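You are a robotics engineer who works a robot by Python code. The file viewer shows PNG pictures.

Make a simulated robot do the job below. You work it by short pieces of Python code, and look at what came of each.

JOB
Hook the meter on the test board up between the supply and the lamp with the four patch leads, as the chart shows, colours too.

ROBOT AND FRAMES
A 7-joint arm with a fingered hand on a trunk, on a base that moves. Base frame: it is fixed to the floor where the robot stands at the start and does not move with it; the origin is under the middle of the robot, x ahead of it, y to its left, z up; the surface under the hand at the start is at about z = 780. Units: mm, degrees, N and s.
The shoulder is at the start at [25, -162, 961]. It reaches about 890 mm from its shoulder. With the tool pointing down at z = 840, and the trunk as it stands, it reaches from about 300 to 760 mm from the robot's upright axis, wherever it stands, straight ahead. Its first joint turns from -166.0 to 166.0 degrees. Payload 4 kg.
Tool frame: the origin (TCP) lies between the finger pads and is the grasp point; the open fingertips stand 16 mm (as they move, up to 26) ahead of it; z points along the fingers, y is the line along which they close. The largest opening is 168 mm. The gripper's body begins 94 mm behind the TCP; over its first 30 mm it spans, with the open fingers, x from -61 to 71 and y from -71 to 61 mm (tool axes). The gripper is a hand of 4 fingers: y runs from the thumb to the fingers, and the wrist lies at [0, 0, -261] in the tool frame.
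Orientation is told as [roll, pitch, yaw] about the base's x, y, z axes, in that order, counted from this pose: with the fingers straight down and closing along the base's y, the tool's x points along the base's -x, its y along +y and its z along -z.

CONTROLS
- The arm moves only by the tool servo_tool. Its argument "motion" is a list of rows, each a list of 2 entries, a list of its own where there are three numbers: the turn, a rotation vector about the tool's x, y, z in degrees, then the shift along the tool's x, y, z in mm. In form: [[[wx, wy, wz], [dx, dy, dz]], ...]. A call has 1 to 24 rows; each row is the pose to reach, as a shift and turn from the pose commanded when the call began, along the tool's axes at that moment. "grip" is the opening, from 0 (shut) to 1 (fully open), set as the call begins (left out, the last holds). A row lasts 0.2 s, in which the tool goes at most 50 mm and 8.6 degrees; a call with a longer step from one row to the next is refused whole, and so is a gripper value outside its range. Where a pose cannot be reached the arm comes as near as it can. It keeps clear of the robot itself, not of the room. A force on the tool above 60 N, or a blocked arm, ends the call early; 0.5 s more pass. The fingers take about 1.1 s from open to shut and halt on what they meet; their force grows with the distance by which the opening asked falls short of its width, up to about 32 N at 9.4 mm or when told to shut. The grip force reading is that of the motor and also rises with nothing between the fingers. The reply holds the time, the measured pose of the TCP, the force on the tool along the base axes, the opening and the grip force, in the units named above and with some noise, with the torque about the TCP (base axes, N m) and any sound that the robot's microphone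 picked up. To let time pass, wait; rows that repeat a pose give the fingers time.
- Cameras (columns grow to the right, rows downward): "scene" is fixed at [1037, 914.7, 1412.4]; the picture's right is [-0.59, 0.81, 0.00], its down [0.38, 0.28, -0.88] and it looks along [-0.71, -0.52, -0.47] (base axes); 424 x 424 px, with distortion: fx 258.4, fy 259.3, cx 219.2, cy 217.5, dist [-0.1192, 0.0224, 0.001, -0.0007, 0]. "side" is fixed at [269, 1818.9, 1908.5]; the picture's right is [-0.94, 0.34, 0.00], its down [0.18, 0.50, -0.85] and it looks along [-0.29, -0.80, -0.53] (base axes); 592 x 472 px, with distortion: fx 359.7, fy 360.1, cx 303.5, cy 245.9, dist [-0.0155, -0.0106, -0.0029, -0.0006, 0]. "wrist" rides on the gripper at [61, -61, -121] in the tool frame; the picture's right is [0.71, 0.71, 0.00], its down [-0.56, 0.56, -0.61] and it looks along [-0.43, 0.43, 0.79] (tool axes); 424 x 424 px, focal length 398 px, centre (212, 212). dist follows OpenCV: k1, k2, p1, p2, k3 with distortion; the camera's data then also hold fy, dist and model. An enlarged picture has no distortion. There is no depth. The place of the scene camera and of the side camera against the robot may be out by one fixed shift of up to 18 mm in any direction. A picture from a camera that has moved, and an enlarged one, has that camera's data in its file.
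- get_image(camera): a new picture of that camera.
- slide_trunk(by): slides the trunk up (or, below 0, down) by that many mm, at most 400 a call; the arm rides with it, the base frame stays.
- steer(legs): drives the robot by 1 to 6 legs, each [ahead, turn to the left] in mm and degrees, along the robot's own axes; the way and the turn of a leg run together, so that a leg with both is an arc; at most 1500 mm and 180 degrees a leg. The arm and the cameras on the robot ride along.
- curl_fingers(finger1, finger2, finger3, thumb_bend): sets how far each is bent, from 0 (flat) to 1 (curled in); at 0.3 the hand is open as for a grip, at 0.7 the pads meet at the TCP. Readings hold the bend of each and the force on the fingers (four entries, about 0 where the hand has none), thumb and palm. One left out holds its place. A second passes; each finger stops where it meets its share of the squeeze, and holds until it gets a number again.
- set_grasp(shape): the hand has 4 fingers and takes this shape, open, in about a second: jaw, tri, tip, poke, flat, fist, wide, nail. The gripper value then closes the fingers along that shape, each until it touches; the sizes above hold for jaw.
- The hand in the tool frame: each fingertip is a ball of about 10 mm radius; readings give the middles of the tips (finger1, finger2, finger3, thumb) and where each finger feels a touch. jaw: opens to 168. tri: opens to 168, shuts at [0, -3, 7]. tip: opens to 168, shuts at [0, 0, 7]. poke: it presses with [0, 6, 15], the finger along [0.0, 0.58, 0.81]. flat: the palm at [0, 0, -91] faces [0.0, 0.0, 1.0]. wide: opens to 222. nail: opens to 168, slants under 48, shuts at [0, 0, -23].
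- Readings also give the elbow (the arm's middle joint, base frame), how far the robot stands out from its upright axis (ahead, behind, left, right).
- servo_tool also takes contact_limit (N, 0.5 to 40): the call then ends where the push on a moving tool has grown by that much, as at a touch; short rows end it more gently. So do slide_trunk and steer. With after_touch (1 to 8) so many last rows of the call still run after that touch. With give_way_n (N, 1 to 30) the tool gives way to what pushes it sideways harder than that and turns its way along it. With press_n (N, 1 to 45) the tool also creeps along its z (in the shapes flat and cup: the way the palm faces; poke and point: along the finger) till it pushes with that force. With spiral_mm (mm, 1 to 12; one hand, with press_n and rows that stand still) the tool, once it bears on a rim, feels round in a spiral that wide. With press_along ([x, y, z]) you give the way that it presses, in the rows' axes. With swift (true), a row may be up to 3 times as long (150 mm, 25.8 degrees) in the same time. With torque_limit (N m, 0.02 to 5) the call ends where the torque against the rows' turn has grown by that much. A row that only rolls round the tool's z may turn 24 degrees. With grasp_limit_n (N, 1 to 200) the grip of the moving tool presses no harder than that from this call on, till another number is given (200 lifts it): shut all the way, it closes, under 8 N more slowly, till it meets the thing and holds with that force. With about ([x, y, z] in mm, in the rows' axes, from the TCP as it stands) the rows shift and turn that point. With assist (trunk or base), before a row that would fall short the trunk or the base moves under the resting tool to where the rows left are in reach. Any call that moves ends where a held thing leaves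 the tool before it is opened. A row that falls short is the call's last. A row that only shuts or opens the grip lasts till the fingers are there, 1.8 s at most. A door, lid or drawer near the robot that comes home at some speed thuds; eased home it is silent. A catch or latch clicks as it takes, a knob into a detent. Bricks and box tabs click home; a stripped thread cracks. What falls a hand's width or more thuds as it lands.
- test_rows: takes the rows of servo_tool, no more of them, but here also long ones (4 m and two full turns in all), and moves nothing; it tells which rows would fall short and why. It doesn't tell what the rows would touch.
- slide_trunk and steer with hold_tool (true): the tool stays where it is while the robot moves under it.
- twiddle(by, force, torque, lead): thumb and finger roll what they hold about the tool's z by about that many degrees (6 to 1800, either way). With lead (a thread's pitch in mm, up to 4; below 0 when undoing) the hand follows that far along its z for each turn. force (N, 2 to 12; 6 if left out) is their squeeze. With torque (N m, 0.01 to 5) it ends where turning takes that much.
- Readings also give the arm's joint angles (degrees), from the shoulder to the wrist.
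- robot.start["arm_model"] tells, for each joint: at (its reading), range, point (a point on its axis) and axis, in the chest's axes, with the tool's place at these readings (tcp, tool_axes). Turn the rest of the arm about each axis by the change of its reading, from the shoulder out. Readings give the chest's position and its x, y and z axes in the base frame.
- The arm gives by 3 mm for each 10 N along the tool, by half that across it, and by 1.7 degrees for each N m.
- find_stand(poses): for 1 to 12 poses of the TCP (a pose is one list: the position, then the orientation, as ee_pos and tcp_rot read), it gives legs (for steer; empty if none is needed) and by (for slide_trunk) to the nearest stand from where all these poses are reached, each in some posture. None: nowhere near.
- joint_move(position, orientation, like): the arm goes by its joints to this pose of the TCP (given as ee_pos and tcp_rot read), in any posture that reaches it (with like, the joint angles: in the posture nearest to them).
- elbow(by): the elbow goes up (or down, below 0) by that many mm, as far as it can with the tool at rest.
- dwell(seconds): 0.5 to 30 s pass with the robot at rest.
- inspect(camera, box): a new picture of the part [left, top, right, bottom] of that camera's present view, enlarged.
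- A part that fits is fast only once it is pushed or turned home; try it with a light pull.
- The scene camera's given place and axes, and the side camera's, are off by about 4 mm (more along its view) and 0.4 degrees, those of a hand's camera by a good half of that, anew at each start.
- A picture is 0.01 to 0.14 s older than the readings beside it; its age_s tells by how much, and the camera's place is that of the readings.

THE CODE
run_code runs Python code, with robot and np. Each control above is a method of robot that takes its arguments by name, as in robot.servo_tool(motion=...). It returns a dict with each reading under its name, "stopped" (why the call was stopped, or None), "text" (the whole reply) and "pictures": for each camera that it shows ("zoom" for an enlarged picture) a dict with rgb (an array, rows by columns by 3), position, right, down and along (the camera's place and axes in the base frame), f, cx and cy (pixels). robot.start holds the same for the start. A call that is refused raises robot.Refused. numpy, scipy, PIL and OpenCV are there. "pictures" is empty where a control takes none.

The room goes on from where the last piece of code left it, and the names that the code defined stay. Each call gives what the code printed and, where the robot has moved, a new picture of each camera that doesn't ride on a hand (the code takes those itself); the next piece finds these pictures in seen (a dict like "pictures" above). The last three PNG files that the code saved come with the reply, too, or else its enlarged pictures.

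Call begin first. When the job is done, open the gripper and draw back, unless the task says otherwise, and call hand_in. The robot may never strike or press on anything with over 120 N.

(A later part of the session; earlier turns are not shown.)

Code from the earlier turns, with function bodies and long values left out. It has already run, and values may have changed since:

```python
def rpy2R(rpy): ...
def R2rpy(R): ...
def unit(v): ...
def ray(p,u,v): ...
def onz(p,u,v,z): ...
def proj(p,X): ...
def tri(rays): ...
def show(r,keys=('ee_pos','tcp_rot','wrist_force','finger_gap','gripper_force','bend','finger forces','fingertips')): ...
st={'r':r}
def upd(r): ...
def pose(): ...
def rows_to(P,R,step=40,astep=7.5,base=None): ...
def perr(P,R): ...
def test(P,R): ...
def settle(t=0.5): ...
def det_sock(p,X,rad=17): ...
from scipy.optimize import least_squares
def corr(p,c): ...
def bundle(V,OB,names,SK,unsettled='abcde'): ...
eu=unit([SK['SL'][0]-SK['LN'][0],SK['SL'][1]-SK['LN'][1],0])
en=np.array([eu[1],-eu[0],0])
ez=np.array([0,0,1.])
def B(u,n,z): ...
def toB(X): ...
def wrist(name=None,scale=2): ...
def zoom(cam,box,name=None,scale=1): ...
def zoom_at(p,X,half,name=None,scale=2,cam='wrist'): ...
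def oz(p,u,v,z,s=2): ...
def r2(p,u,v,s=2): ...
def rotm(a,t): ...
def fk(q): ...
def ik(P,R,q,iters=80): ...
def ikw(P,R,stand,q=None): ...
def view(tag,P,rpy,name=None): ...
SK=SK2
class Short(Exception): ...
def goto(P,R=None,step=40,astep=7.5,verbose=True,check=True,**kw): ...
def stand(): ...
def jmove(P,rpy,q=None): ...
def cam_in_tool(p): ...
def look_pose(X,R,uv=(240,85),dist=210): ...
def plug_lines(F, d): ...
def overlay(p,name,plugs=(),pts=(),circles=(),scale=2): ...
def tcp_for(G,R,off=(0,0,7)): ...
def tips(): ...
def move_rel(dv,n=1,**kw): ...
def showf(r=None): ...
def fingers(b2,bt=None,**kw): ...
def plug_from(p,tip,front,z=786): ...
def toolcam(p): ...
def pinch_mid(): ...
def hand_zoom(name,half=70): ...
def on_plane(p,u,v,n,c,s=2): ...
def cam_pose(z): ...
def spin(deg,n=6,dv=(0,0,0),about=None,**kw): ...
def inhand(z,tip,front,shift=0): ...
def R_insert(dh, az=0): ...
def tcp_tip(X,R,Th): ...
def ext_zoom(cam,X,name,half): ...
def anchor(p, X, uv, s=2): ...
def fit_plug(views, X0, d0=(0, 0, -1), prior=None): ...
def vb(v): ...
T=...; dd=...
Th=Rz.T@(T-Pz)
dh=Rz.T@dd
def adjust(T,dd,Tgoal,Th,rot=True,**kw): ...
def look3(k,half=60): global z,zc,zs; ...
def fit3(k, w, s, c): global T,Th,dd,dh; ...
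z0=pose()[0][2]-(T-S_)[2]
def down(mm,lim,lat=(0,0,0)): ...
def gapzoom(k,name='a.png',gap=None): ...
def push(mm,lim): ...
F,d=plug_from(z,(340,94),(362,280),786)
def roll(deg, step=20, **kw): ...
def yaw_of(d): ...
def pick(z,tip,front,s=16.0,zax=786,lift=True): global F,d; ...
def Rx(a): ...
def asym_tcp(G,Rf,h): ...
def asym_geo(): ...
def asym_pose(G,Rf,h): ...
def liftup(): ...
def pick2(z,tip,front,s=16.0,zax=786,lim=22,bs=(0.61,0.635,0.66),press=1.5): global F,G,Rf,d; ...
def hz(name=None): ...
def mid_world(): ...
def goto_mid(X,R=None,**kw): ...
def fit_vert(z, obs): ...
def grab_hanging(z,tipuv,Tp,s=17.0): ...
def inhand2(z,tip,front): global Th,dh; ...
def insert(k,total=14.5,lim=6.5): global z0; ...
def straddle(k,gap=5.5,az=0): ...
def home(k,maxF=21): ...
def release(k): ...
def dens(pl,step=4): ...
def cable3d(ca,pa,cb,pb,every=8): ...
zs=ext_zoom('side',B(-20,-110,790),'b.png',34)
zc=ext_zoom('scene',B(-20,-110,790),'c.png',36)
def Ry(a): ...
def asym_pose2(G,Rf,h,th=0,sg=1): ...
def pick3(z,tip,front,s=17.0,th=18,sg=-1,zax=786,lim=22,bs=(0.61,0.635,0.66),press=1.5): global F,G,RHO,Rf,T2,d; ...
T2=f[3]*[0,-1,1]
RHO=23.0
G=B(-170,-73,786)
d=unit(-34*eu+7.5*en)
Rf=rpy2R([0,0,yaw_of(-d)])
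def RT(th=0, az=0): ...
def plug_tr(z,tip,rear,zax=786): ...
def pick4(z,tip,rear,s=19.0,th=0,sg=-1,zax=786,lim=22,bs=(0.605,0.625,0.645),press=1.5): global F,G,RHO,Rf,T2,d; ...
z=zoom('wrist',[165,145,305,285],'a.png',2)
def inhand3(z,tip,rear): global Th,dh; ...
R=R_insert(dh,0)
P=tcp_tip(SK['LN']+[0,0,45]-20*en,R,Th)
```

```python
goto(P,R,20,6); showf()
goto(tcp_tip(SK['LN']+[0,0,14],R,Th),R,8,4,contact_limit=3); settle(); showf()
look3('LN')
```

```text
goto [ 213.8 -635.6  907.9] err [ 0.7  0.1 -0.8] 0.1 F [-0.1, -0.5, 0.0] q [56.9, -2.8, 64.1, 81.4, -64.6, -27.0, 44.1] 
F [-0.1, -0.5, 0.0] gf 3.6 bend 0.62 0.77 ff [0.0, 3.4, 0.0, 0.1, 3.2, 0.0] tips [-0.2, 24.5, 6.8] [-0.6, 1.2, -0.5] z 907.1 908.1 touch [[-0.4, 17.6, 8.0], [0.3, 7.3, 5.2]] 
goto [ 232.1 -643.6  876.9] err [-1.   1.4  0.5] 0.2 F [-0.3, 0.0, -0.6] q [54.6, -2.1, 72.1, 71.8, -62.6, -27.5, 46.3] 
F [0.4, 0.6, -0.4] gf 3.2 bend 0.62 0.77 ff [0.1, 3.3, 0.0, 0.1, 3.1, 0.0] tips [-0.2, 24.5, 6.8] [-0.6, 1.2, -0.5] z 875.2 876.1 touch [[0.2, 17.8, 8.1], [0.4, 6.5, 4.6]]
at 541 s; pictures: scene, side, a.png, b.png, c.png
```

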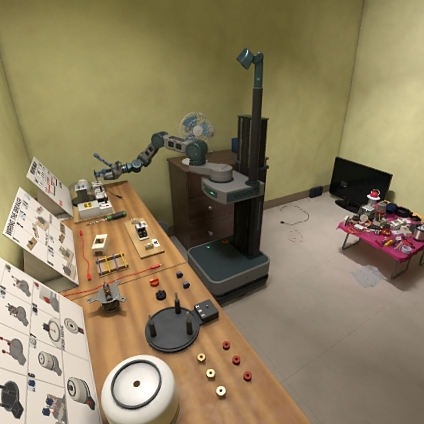

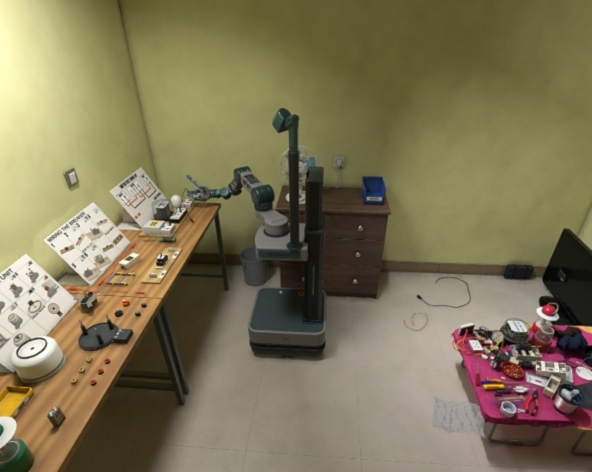

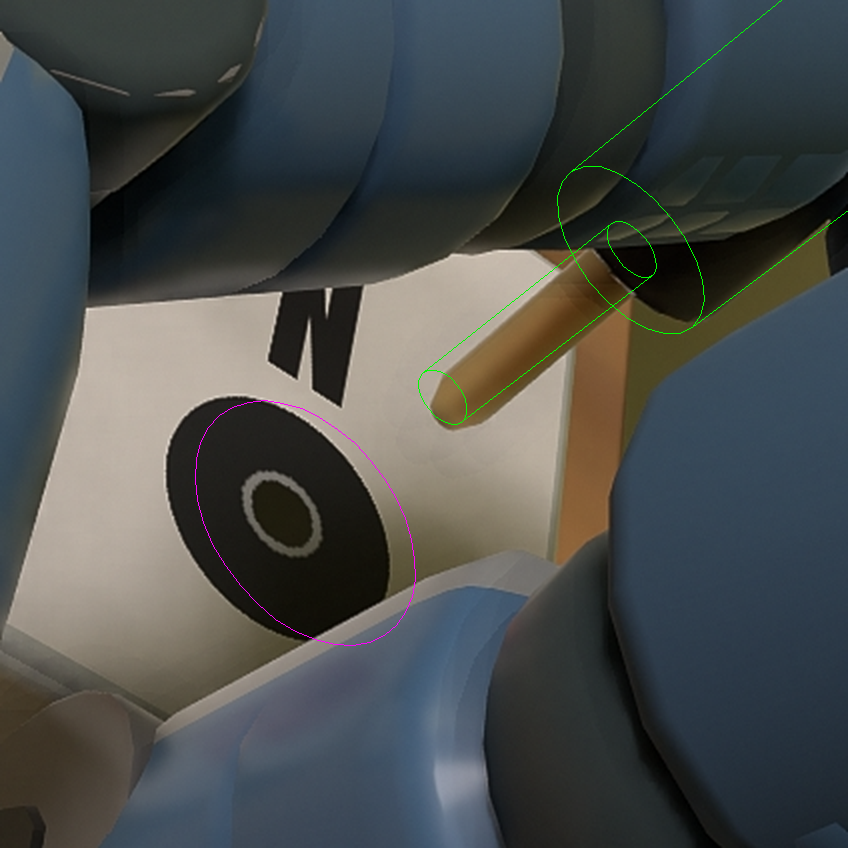

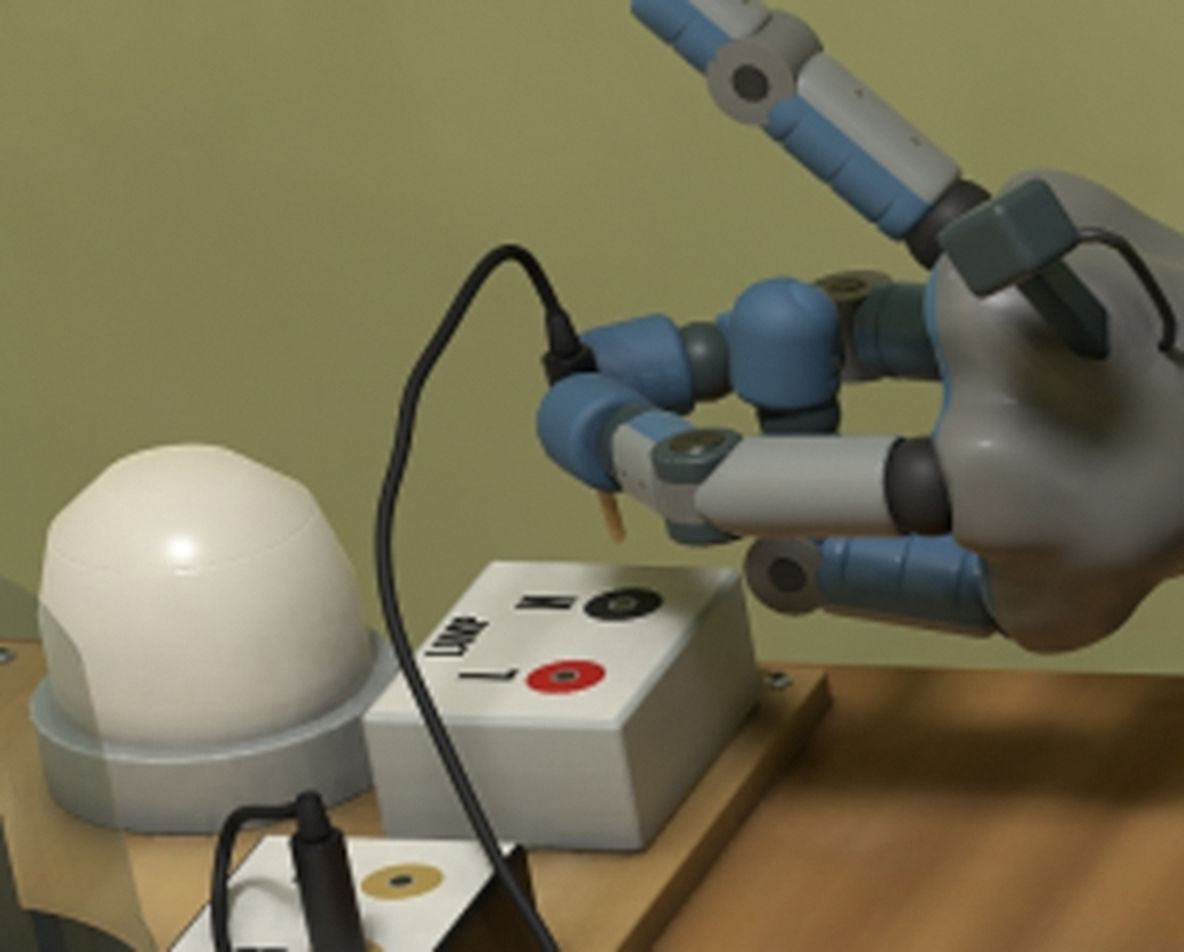

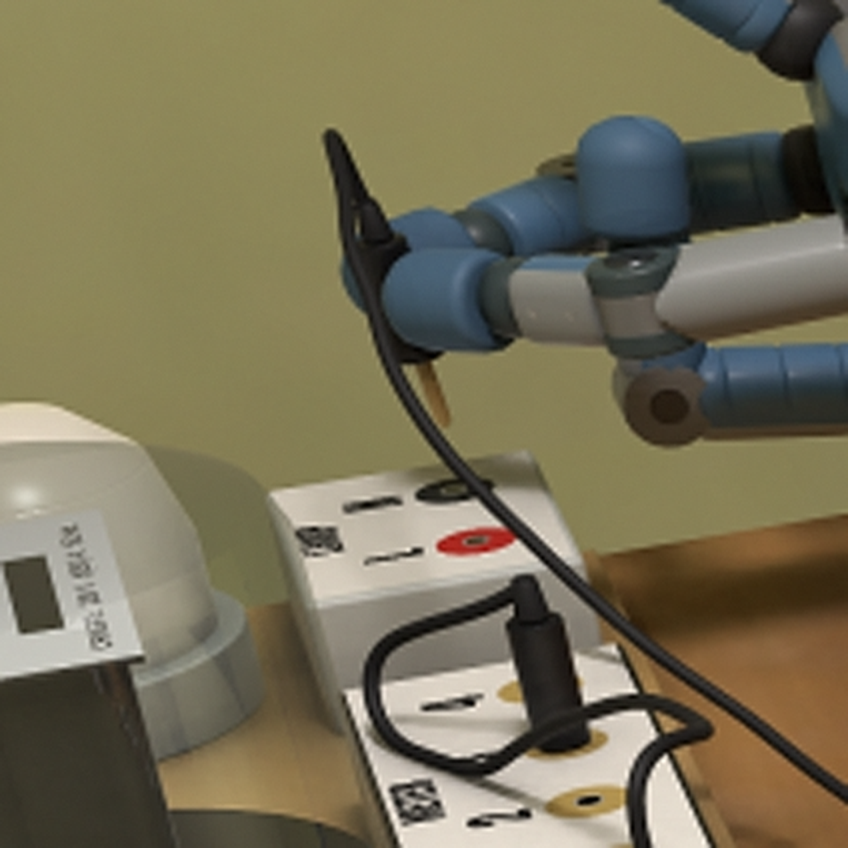

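```python
def fit4(k,w,s,c):
    # wrist: (socket, tip, any point on the axis or None); fixed: (socket, tip, boot top)
    global T,dd,Th,dh
    S_=SK[k]; views=[]
    cw=anchor(z,S_,w[0]); views.append((cw,0.2,[(0,w[1])]+([(None,w[2])] if w[2] else [])))
    for cam,o in ((zs,s),(zc,c)):
        if o: views.append((anchor(cam,S_,o[0]),0.6,([(0,o[1])] if o[1] else [])+([(57,o[2])] if o[2] else [])))
    Pz,Rz=cam_pose(cw); d0=Rz@dh
    T,dd=fit_plug(views,S_+[0,0,8],prior=lambda T,d:list((d-d0)/0.1))
    print('tip-socket',vb(T-S_),'pin leans toward (u,n)',np.degrees(vb(dd)[:2]))
    Th=Rz.T@(T-Pz); dh=Rz.T@dd; print('Th',Th,np.round(dh,3).tolist())
fit4('LN',((281,513),(446,414),(608,280)),((622,604),(619,540),(554,314)),((455,489),(445,425),(368,202)))
```

```text
fit rms 0.32 sd [0.28, 0.38, 0.32] [0.9, 0.6]
tip-socket [-1.  -1.4 16.1] pin leans toward (u,n) [ 1.1 -5.4]
Th [-36.1  12.5   5.8] [-0.999, 0.021, -0.038]
at 541 s; pictures: none, as the robot has not moved
```

```python
def adjust2(Tgoal,lean_n=0,**kw):
    goal=unit(-ez+np.tan(np.radians(lean_n))*en)
    R=pose()[1]; ax=np.cross(dd,goal); ang=np.degrees(np.arcsin(min(1,np.linalg.norm(ax))))
    w=R.T@unit(ax+1e-12)*ang; dv=R.T@(np.array(Tgoal)-T)
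    n=max(2,int(np.ceil(max(ang/3,np.linalg.norm(dv)/4))))
    r=upd(robot.servo_tool(motion=[[list(map(float,w*i/n)),list(map(float,dv*i/n))] for i in range(1,n+1)],about=list(map(float,Th)),**kw))
    if r['stopped']: print(r['stopped'])
adjust2(SK['LN']+[0,0,3.5],-2.5,contact_limit=2); settle(); showf(); print(vb(pose()[1][:,2]))
look3('LN',40)
ext_zoom('scene',SK['LN']-70*en+[0,0,10],'d.png',30); overlay(z,'a.png'); overlay(zs,'b.png'); overlay(zc,'c.png')
```

```text
F [0.1, -0.4, -0.2] gf 3.0 bend 0.62 0.77 ff [0.1, 3.3, 0.2, 0.1, 3.1, 0.0] tips [-0.2, 24.5, 6.8] [-0.6, 1.2, -0.5] z 862.8 862.8 touch [[1.1, 17.4, 7.7], [0.8, 6.8, 5.6]] 
[ 0.  1. -0.]
at 543 s; pictures: scene, side, a.png, b.png, c.png
```

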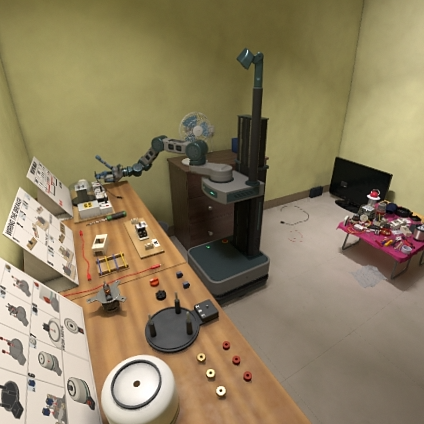

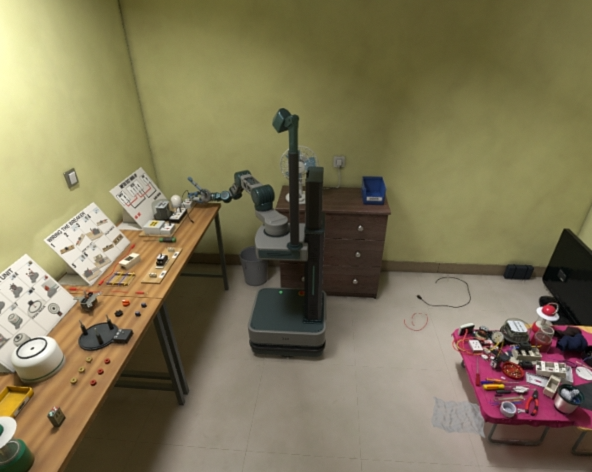

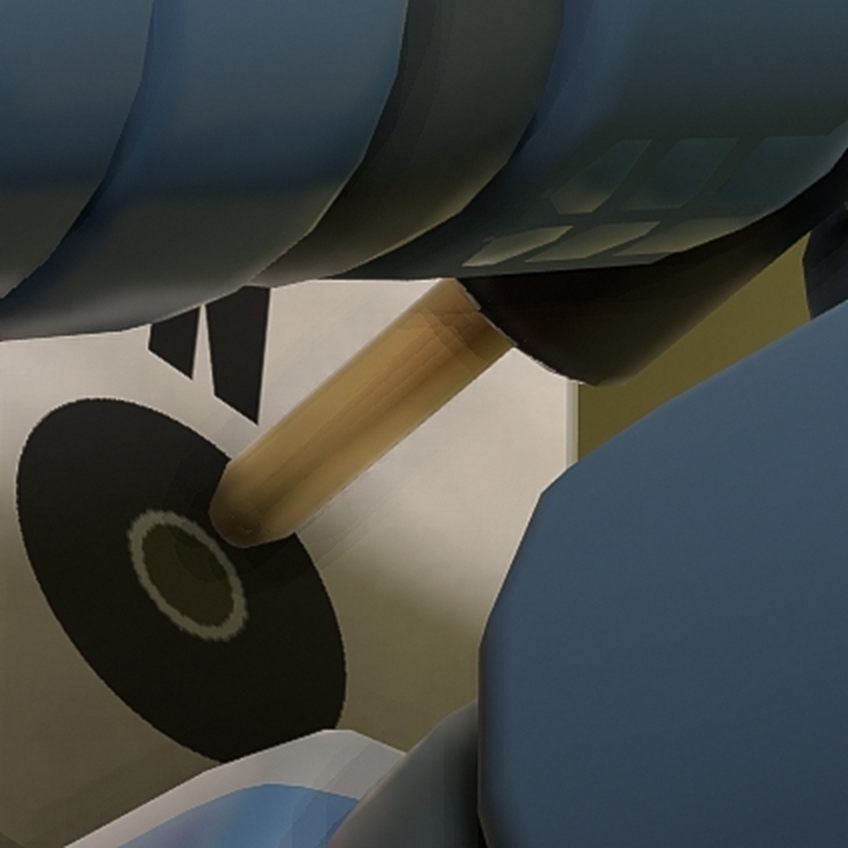

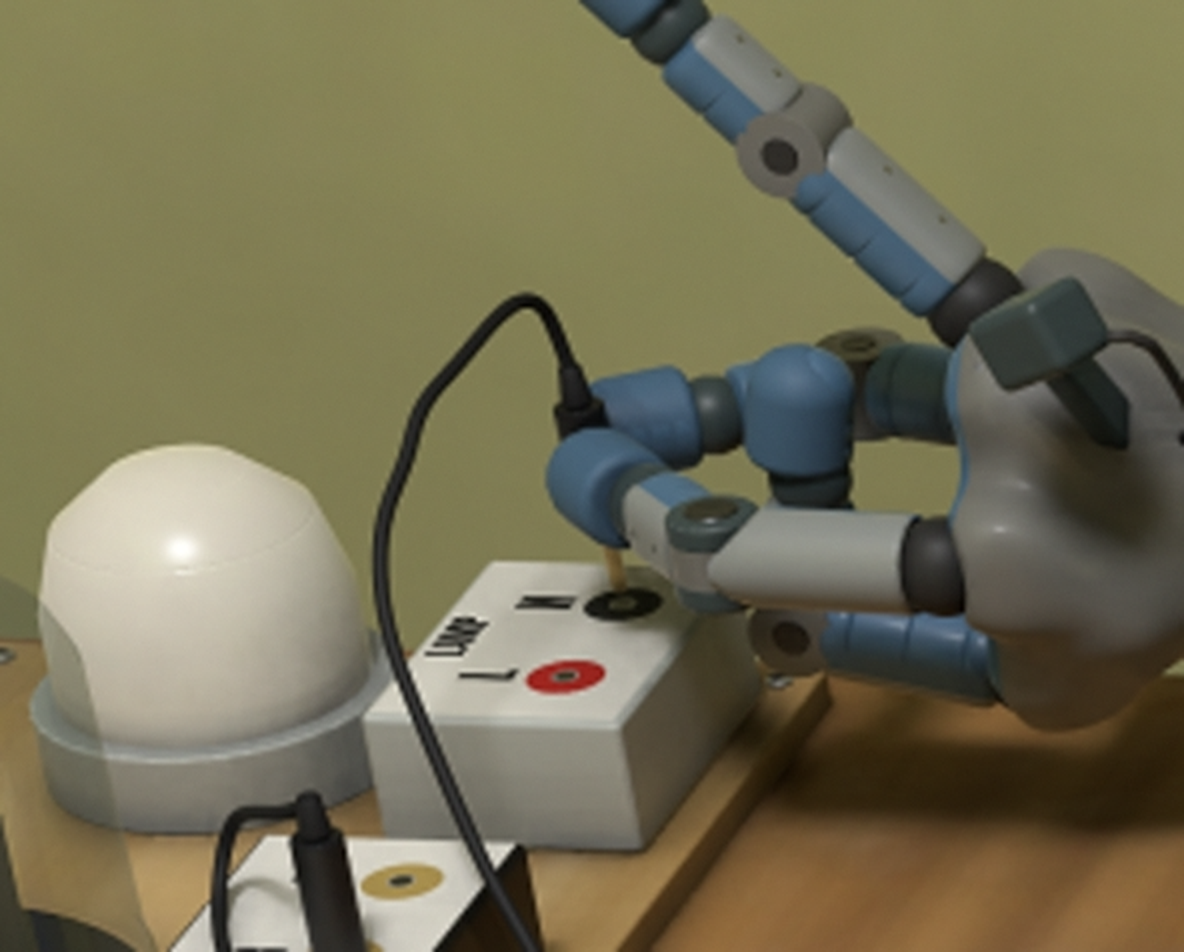

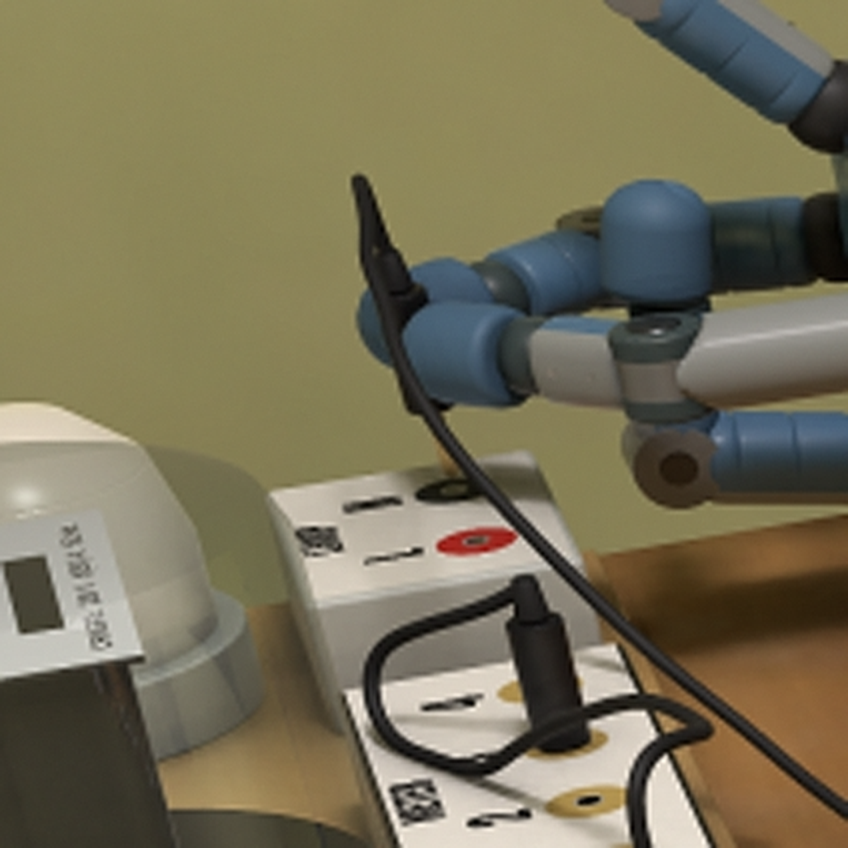

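```python
fit4('LN',((188,575),(233,522),(483,313)),((622,604),(618,591),(569,365)),((455,489),(451,476),(388,248)))
def insert2(k,total=12,lim=2.5):
    global z0
    S_=SK[k]; h=(T-S_)[2]; z0=pose()[0][2]-h
    lat=(S_-T)*[1,1,0]
    if np.linalg.norm(lat)>0.3: move_rel(lat,1); settle()
    r=down(h+4,2)
    if r['stopped']: return r
    sh=dd*[1,1,0]*36*0.8
    for i in range(4):
        r=down((total-4)/4,2.5,lat=sh/4)
        if r['wrist_force'][2]>lim or r['stopped']: break
    return r
insert2('LN'); settle(); showf(); look3('LN',50); overlay(z,'a.png')
```

```text
fit rms 0.43 sd [0.29, 0.39, 0.3] [0.9, 0.6]
tip-socket [ 0.9 -0.1  3.9] pin leans toward (u,n) [ 1.  -2.3]
Th [-35.8  12.1   5.8] [-0.999, 0.002, -0.038]
depth 4.0 Fb [ 0.6 -0.1 -0.6] ff [0.0, 2.8, 0.1, 0.1, 2.7, 0.0] [-0.2, 24.5, 6.8] [-0.6, 1.2, -0.5]  
depth 7.3 Fb [-0.6 -0.4  2.7] ff [0.0, 3.0, 0.0, 0.0, 1.9, 0.0] [-0.6, 21.2, 5.8] [0.3, -3.3, 1.1]  
F [-0.5, -1.6, 2.2] gf 2.2 bend 0.65 0.81 ff [0.1, 3.1, 0.1, 0.1, 1.8, 0.0] tips [-0.6, 21.2, 5.8] [0.3, -3.3, 1.1] z 851.0 852.2 touch [[-1.6, 12.8, 7.2], [1.2, 3.8, 4.1]]
at 547 s; pictures: scene, side, b.png, c.png, a.png
```

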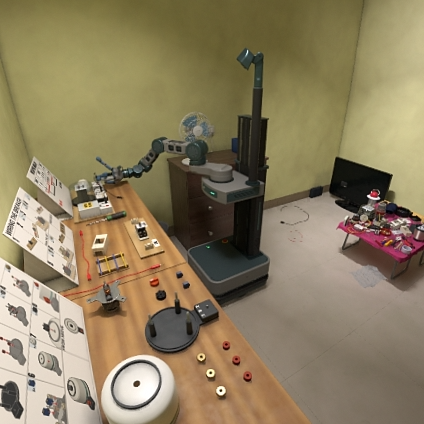

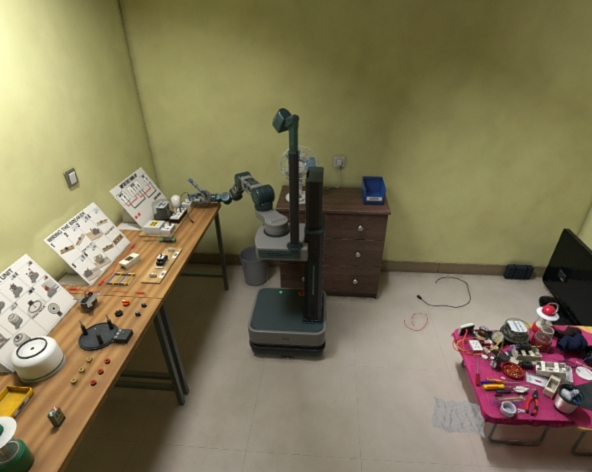

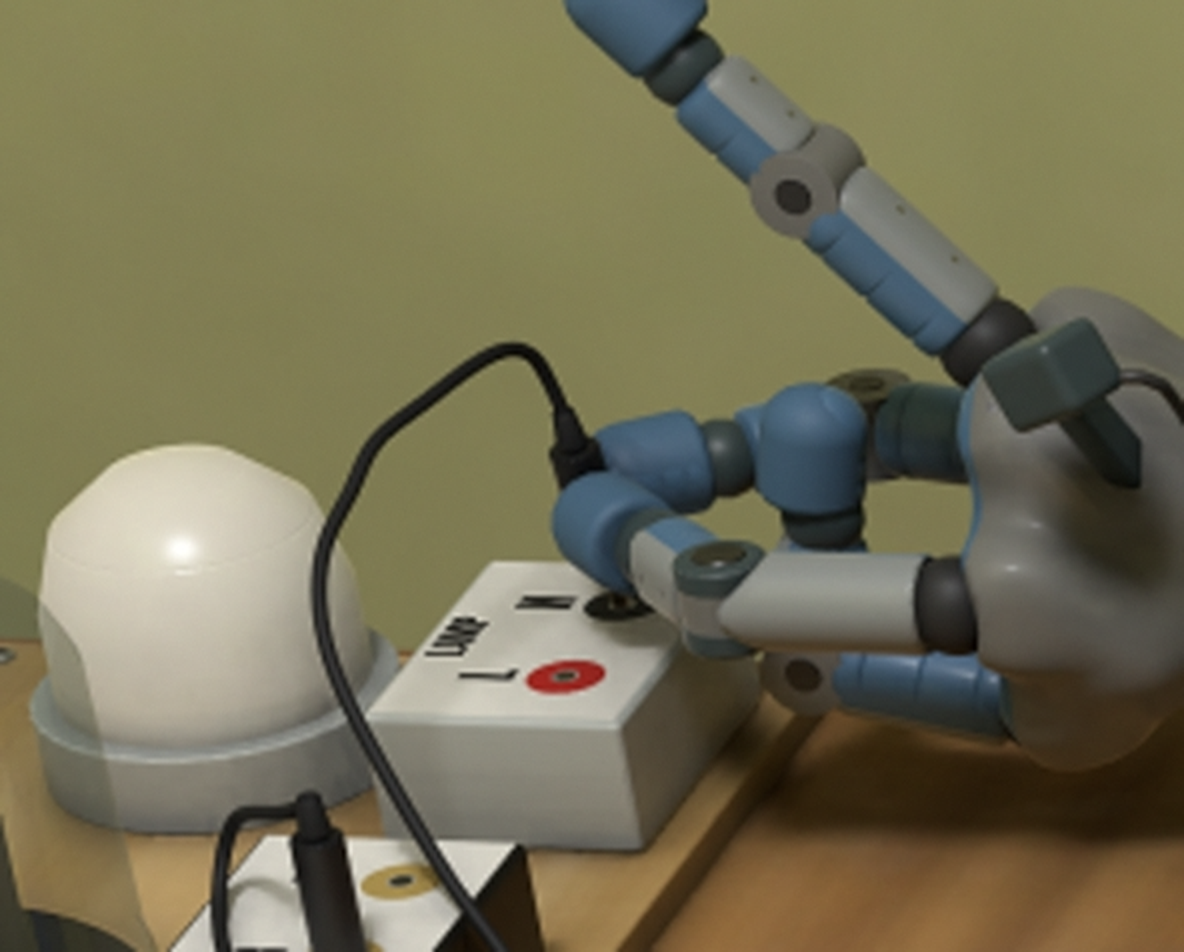

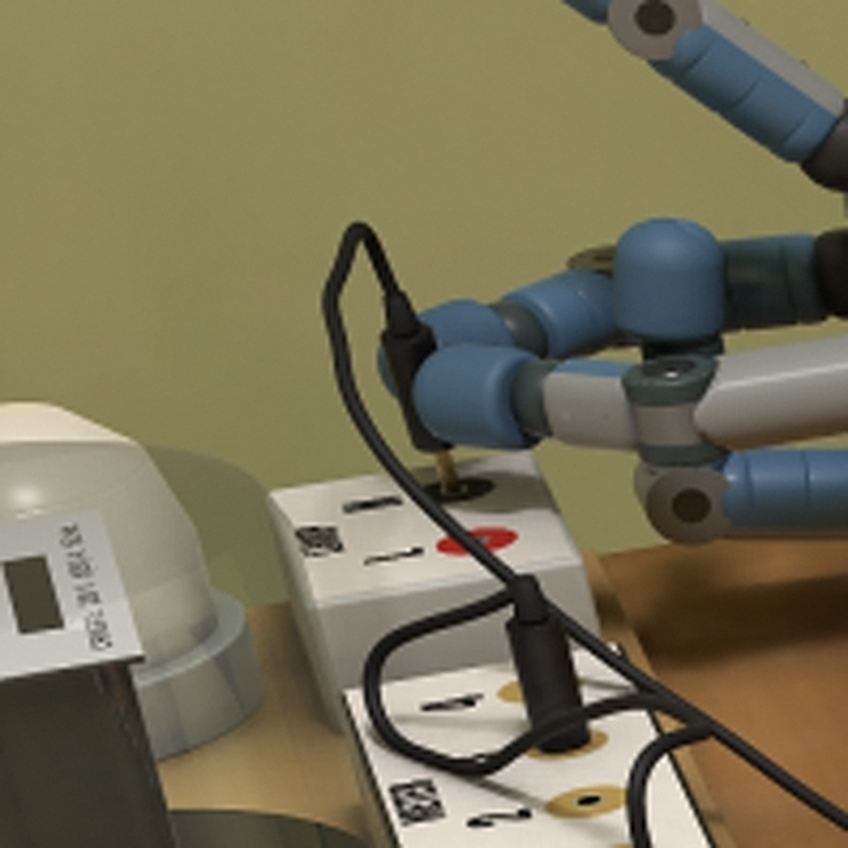

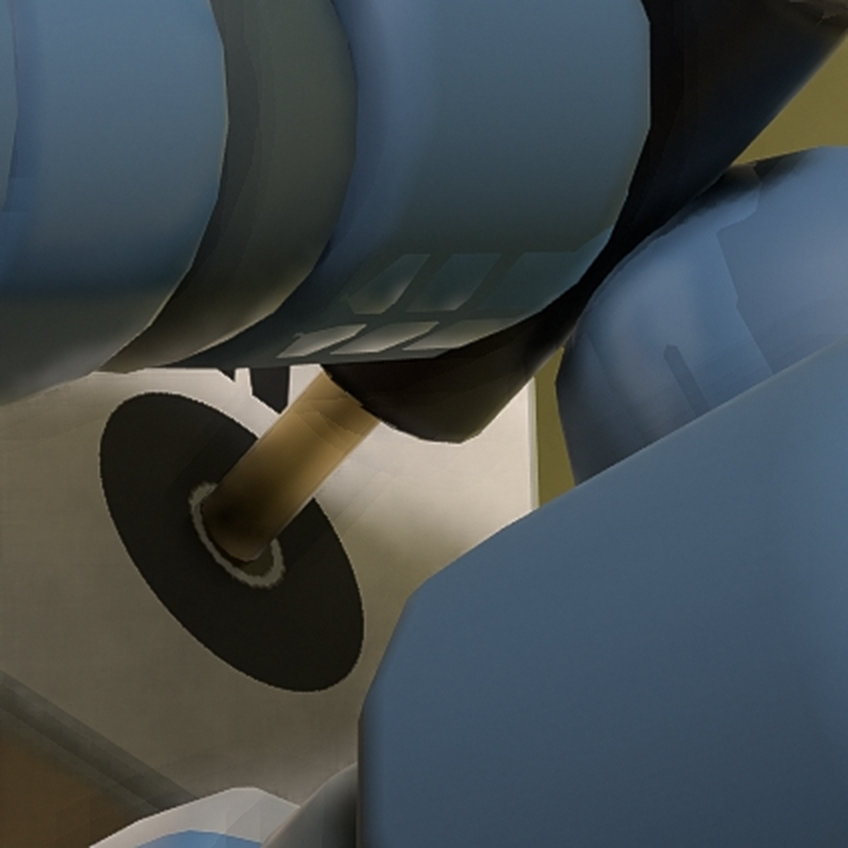

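```python
def fit_in(k,w,s,c):
    # pin in the hole: wrist (socket,[axis points]); fixed (socket, boot top)
    S_=SK[k]; cw=anchor(z,S_,w[0]); cams=[(anchor(cam,S_,o[0]),o[1]) for cam,o in ((zs,s),(zc,c)) if o]
    def res(x):
        up=unit(ez+x[0]*eu+x[1]*en); top=S_+up*x[2]; out=[]
        for uv in w[1]:
            o,r_=r2(cw,*uv); out.append((S_-o)@unit(np.cross(r_,up))/0.3)
        for cam,uv in cams:
            o,r_=r2(cam,*uv); v=top-o; out+=list((v-(v@r_)*r_)/0.6)
        return np.array(out)
    s_=least_squares(res,[0,0,50]); print('top leans (u,n) deg',np.degrees(s_.x[:2]),'depth %.1f'%(57-s_.x[2]),'rms %.2f'%np.sqrt(np.mean(s_.fun**2))); return s_.x
x=fit_in('LN',((237,534),[(352,392)]),((622,604),(561,404)),((455,489),(396,291)))
```

```text
top leans (u,n) deg [8.5 2.9] depth 2.4 rms 0.67
at 547 s; pictures: none, as the robot has not moved
```

```python
move_rel(-4.5*eu-1.3*en,3); settle(); showf()
for i in range(3):
    r=down(2,2.5)
    if r['wrist_force'][2]>3.5 or r['stopped']: break
settle(); showf(); look3('LN',50); overlay(z,'a.png')
```

```text
F [0.0, 0.2, 0.1] gf 2.0 bend 0.65 0.81 ff [0.0, 2.0, 0.0, 0.1, 2.3, 0.1] tips [-0.5, 20.7, 4.9] [0.3, -3.3, 1.1] z 851.5 852.8 touch [[0.2, 12.1, 6.4], [-0.3, 2.9, 5.7]] 
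depth 9.6 Fb [ 0.2 -0.8 -0.1] ff [0.1, 0.5, 0.0, 0.1, 0.3, 0.1] [-0.5, 17.3, 3.8] [0.0, -1.7, -0.2]  
depth 9.7 Fb [-0.2 -1.4  0.8] ff [0.0, 0.8, 0.0, 0.0, 0.5, 0.1] [-0.1, 17.3, 3.4] [0.5, -1.9, 0.0]  
depth 13.4 Fb [-0.4 -0.7  1.3] ff [0.0, 0.9, 0.0, 0.0, 0.5, 0.0] [-0.1, 17.3, 3.4] [0.5, -1.9, 0.0]  
F [-2.3, -1.0, 0.6] gf 0.6 bend 0.68 0.81 ff [0.1, 1.1, 0.0, 0.0, 0.6, 0.0] tips [-0.1, 17.3, 3.4] [0.5, -1.9, 0.0] z 845.7 846.6 touch [[-1.6, 9.5, 9.4], [-1.4, 2.5, 7.3]]
at 551 s; pictures: scene, side, b.png, c.png, a.png
```

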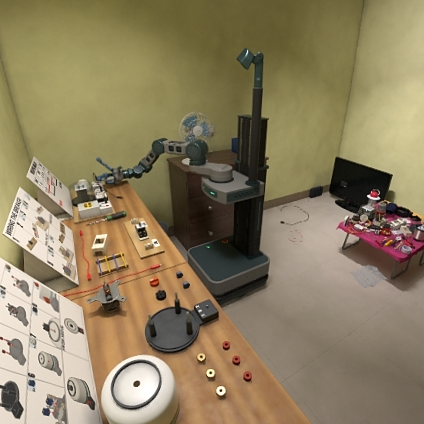

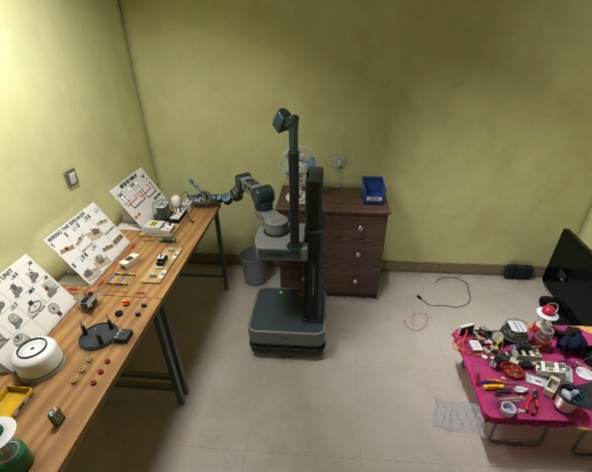

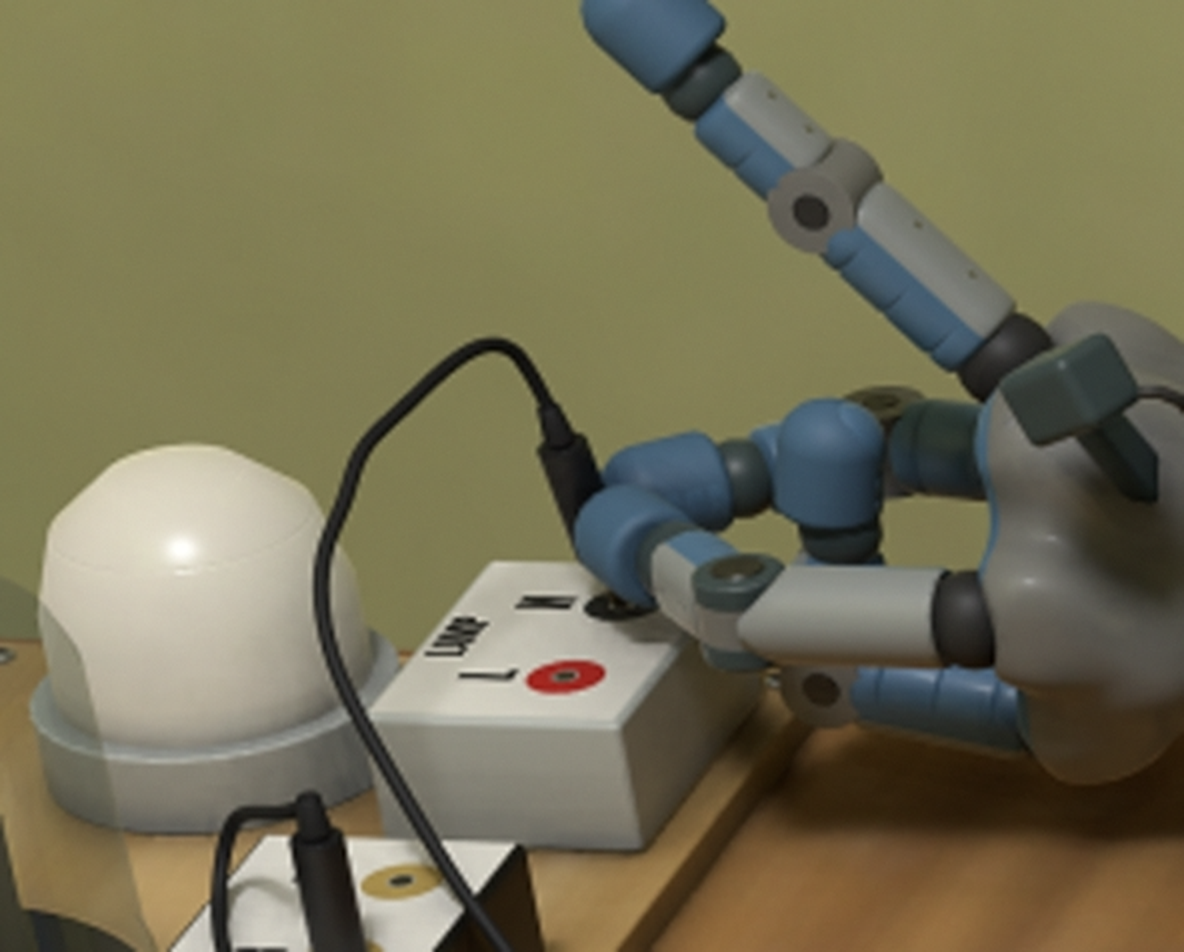

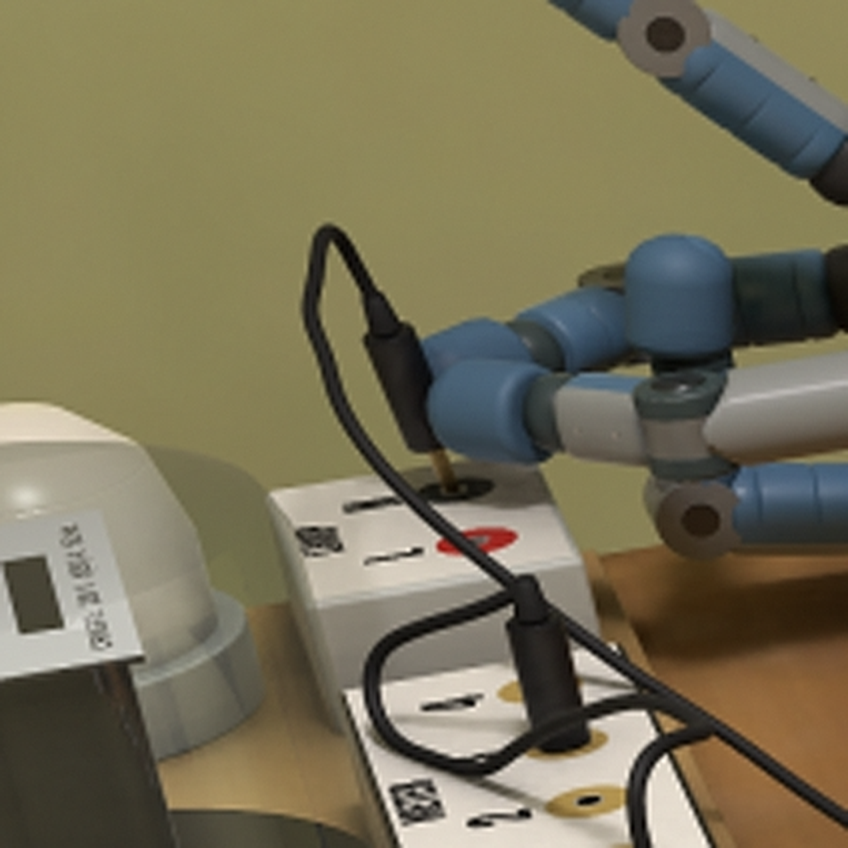

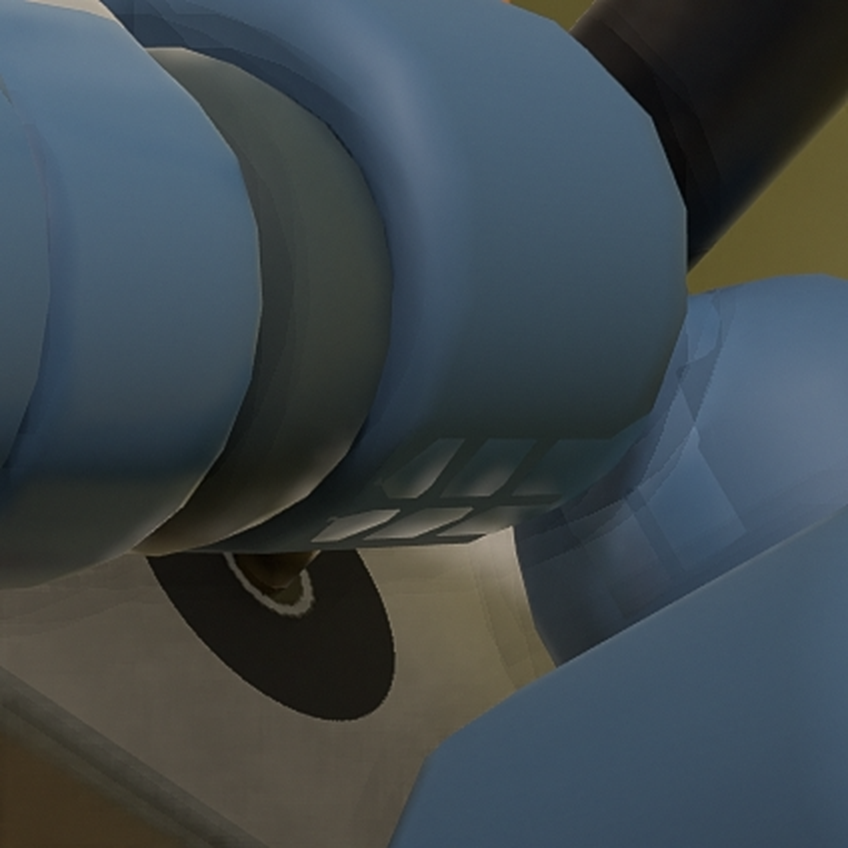

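```python
move_rel(-2*en,2); settle(); showf()
fingers(0.64,0.72); fingers(0.635,0.65); settle()
look3('LN',60); overlay(z,'a.png')
```

```text
F [-1.7, -1.2, 0.7] gf 0.8 bend 0.68 0.81 ff [0.0, 0.8, 0.0, 0.0, 0.1, 0.0] tips [-0.1, 17.3, 3.4] [0.5, -1.9, 0.0] z 846.5 847.4 touch [[-0.7, 10.2, 9.7]] 
F [0.0, 0.2, -0.3] gf 0.1 bend 0.64 0.71 ff [0.0, 0.1, 0.1, 0.0, 0.1, 0.0] tips [-0.1, 21.9, 5.2] [0.2, -6.3, 5.6] z 846.3 847.1 touch [] 
F [-0.5, 0.1, 0.4] gf 0.1 bend 0.63 0.65 ff [0.0, 0.0, 0.1, 0.0, 0.0, 0.0] tips [-0.2, 23.5, 6.6] [-0.6, -20.0, 7.0] z 846.2 846.5 touch []
at 555 s; pictures: scene, side, b.png, c.png, a.png
```

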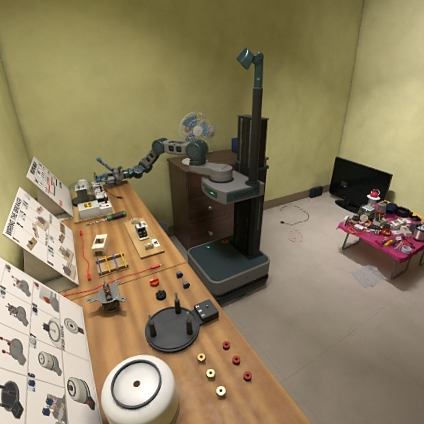

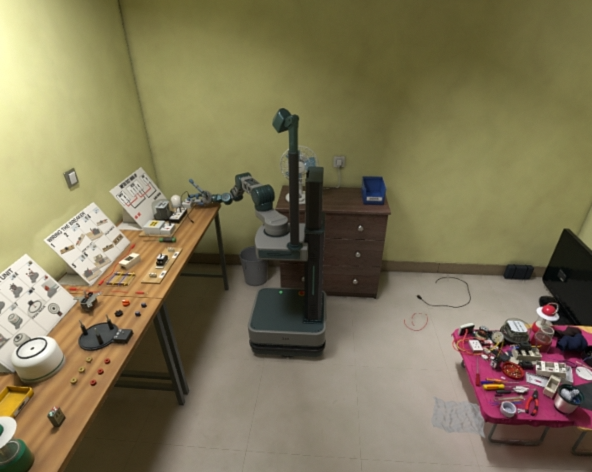

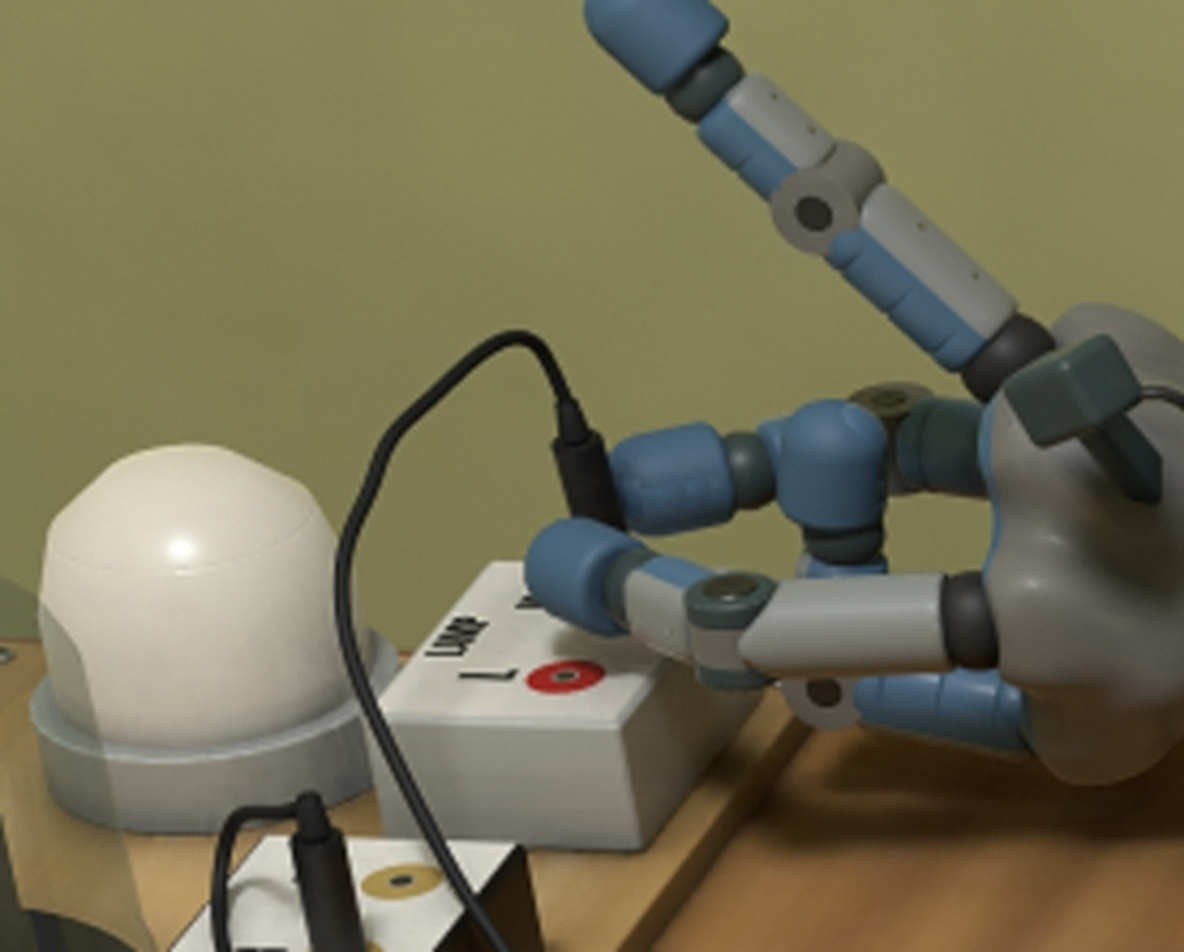

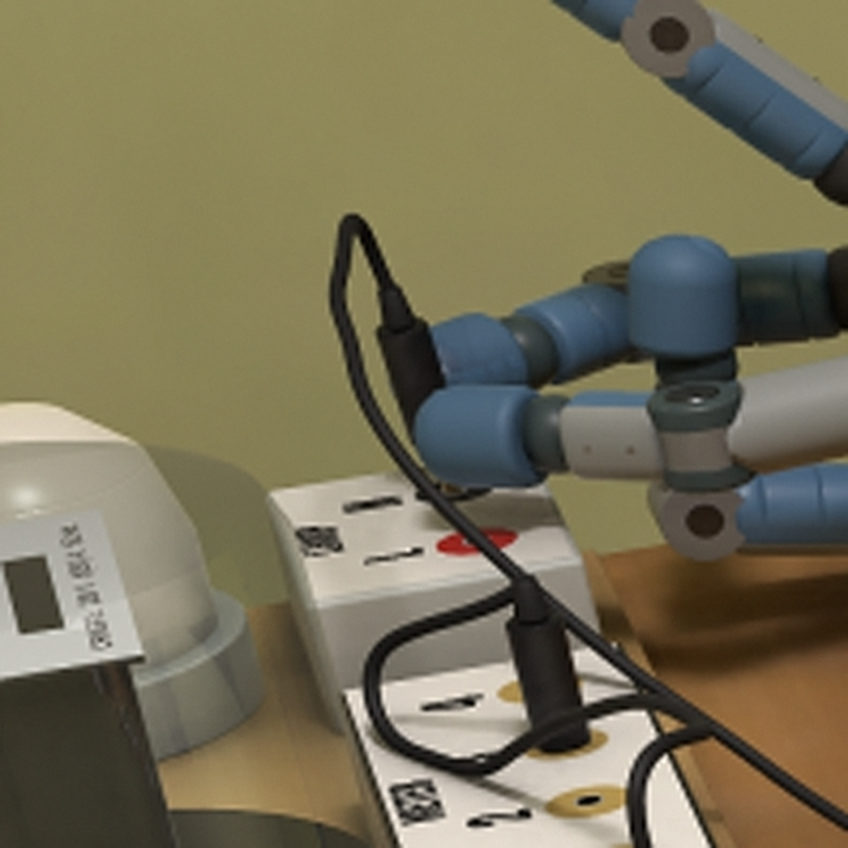

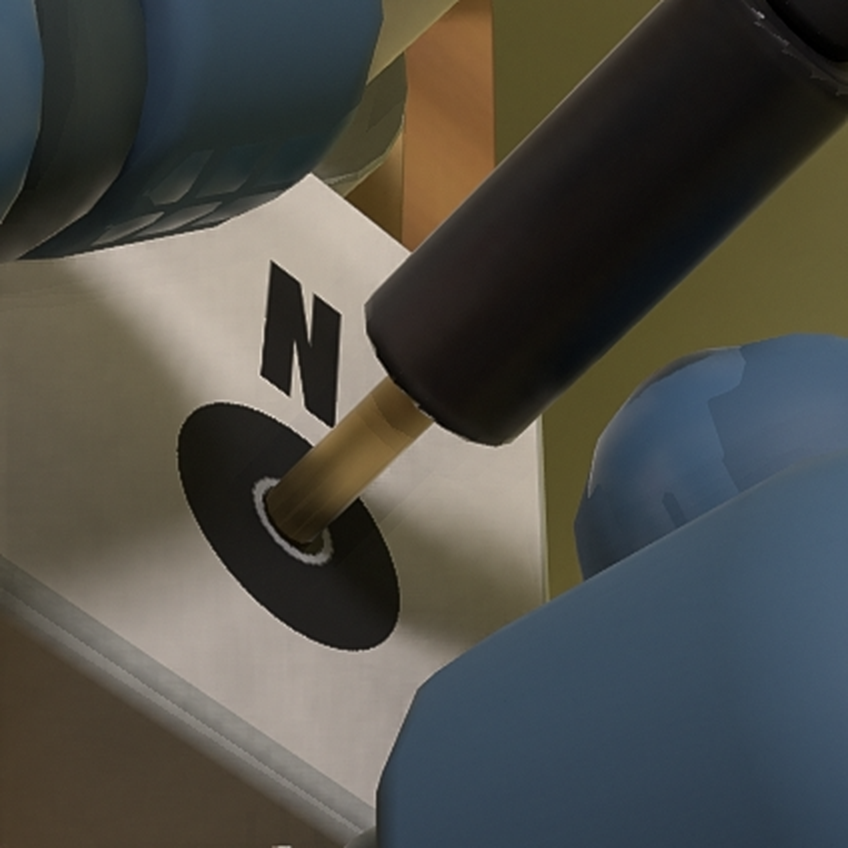

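```python
k='LN'; S_=SK[k]
x=fit_in('LN',((293,521),[(440,374),(790,25)]),((622,604),(566,397)),((455,489),(390,286)))
def straddle2(k,x,th=30,az=0,back=8):
    global upv,gap
    S_=SK[k]; upv=unit(ez+x[0]*eu+x[1]*en); gap=x[2]-39
    fingers(0.64,0.645)
    R=RT(th,az); X=S_+upv*(gap+37.5)
    move_rel(-back*en,2,contact_limit=3)
    goto(tcp_for(X-back*en,R),R,6,4,contact_limit=3)
    goto(tcp_for(X,R),R,4,4,contact_limit=3); settle(); showf(); print('mid-target',vb(mid_world()-X))
    p=wrist(); z=zoom_at(p,S_+[0,0,gap+15],100); overlay(z,'a.png',[(S_+upv*gap,-upv)],pts=[mid_world()],circles=[(S_,9)])
    ext_zoom('side',S_+[0,0,25],'b.png',14); ext_zoom('scene',S_+[0,0,25],'c.png',14)
straddle2(k,x)
```

```text
top leans (u,n) deg [3.4 3.7] depth 3.0 rms 0.44
F [-0.5, -0.6, -0.1] gf 0.0 bend 0.64 0.64 ff [0.0, 0.0, 0.0, 0.0, 0.0, 0.0] tips [-0.3, 21.7, 7.4] [-0.1, -22.7, 6.2] z 846.1 847.1 touch [] 
goto [ 225.5 -650.6  879.7] err [-1.  -1.9  0.2] 0.5 F [0.6, 0.0, 0.8] q [49.9, -0.2, 52.9, 76.5, -41.3, 1.5, 61.6] 
goto [ 232.8 -653.8  879.7] err [0.6 2.1 0. ] 0.2 F [0.0, 0.4, 0.5] q [49.4, -0.2, 54.5, 73.1, -40.6, 2.8, 62.6] 
F [1.0, -0.2, 0.5] gf 0.0 bend 0.64 0.64 ff [0.0, 0.1, 0.0, 0.0, 0.1, 0.1] tips [-0.3, 21.7, 7.4] [-0.1, -22.7, 6.2] z 875.9 876.6 touch [] 
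mid-target [-1.5 -0.1 -0. ]
at 560 s; pictures: scene, side, a.png, b.png, c.png
```

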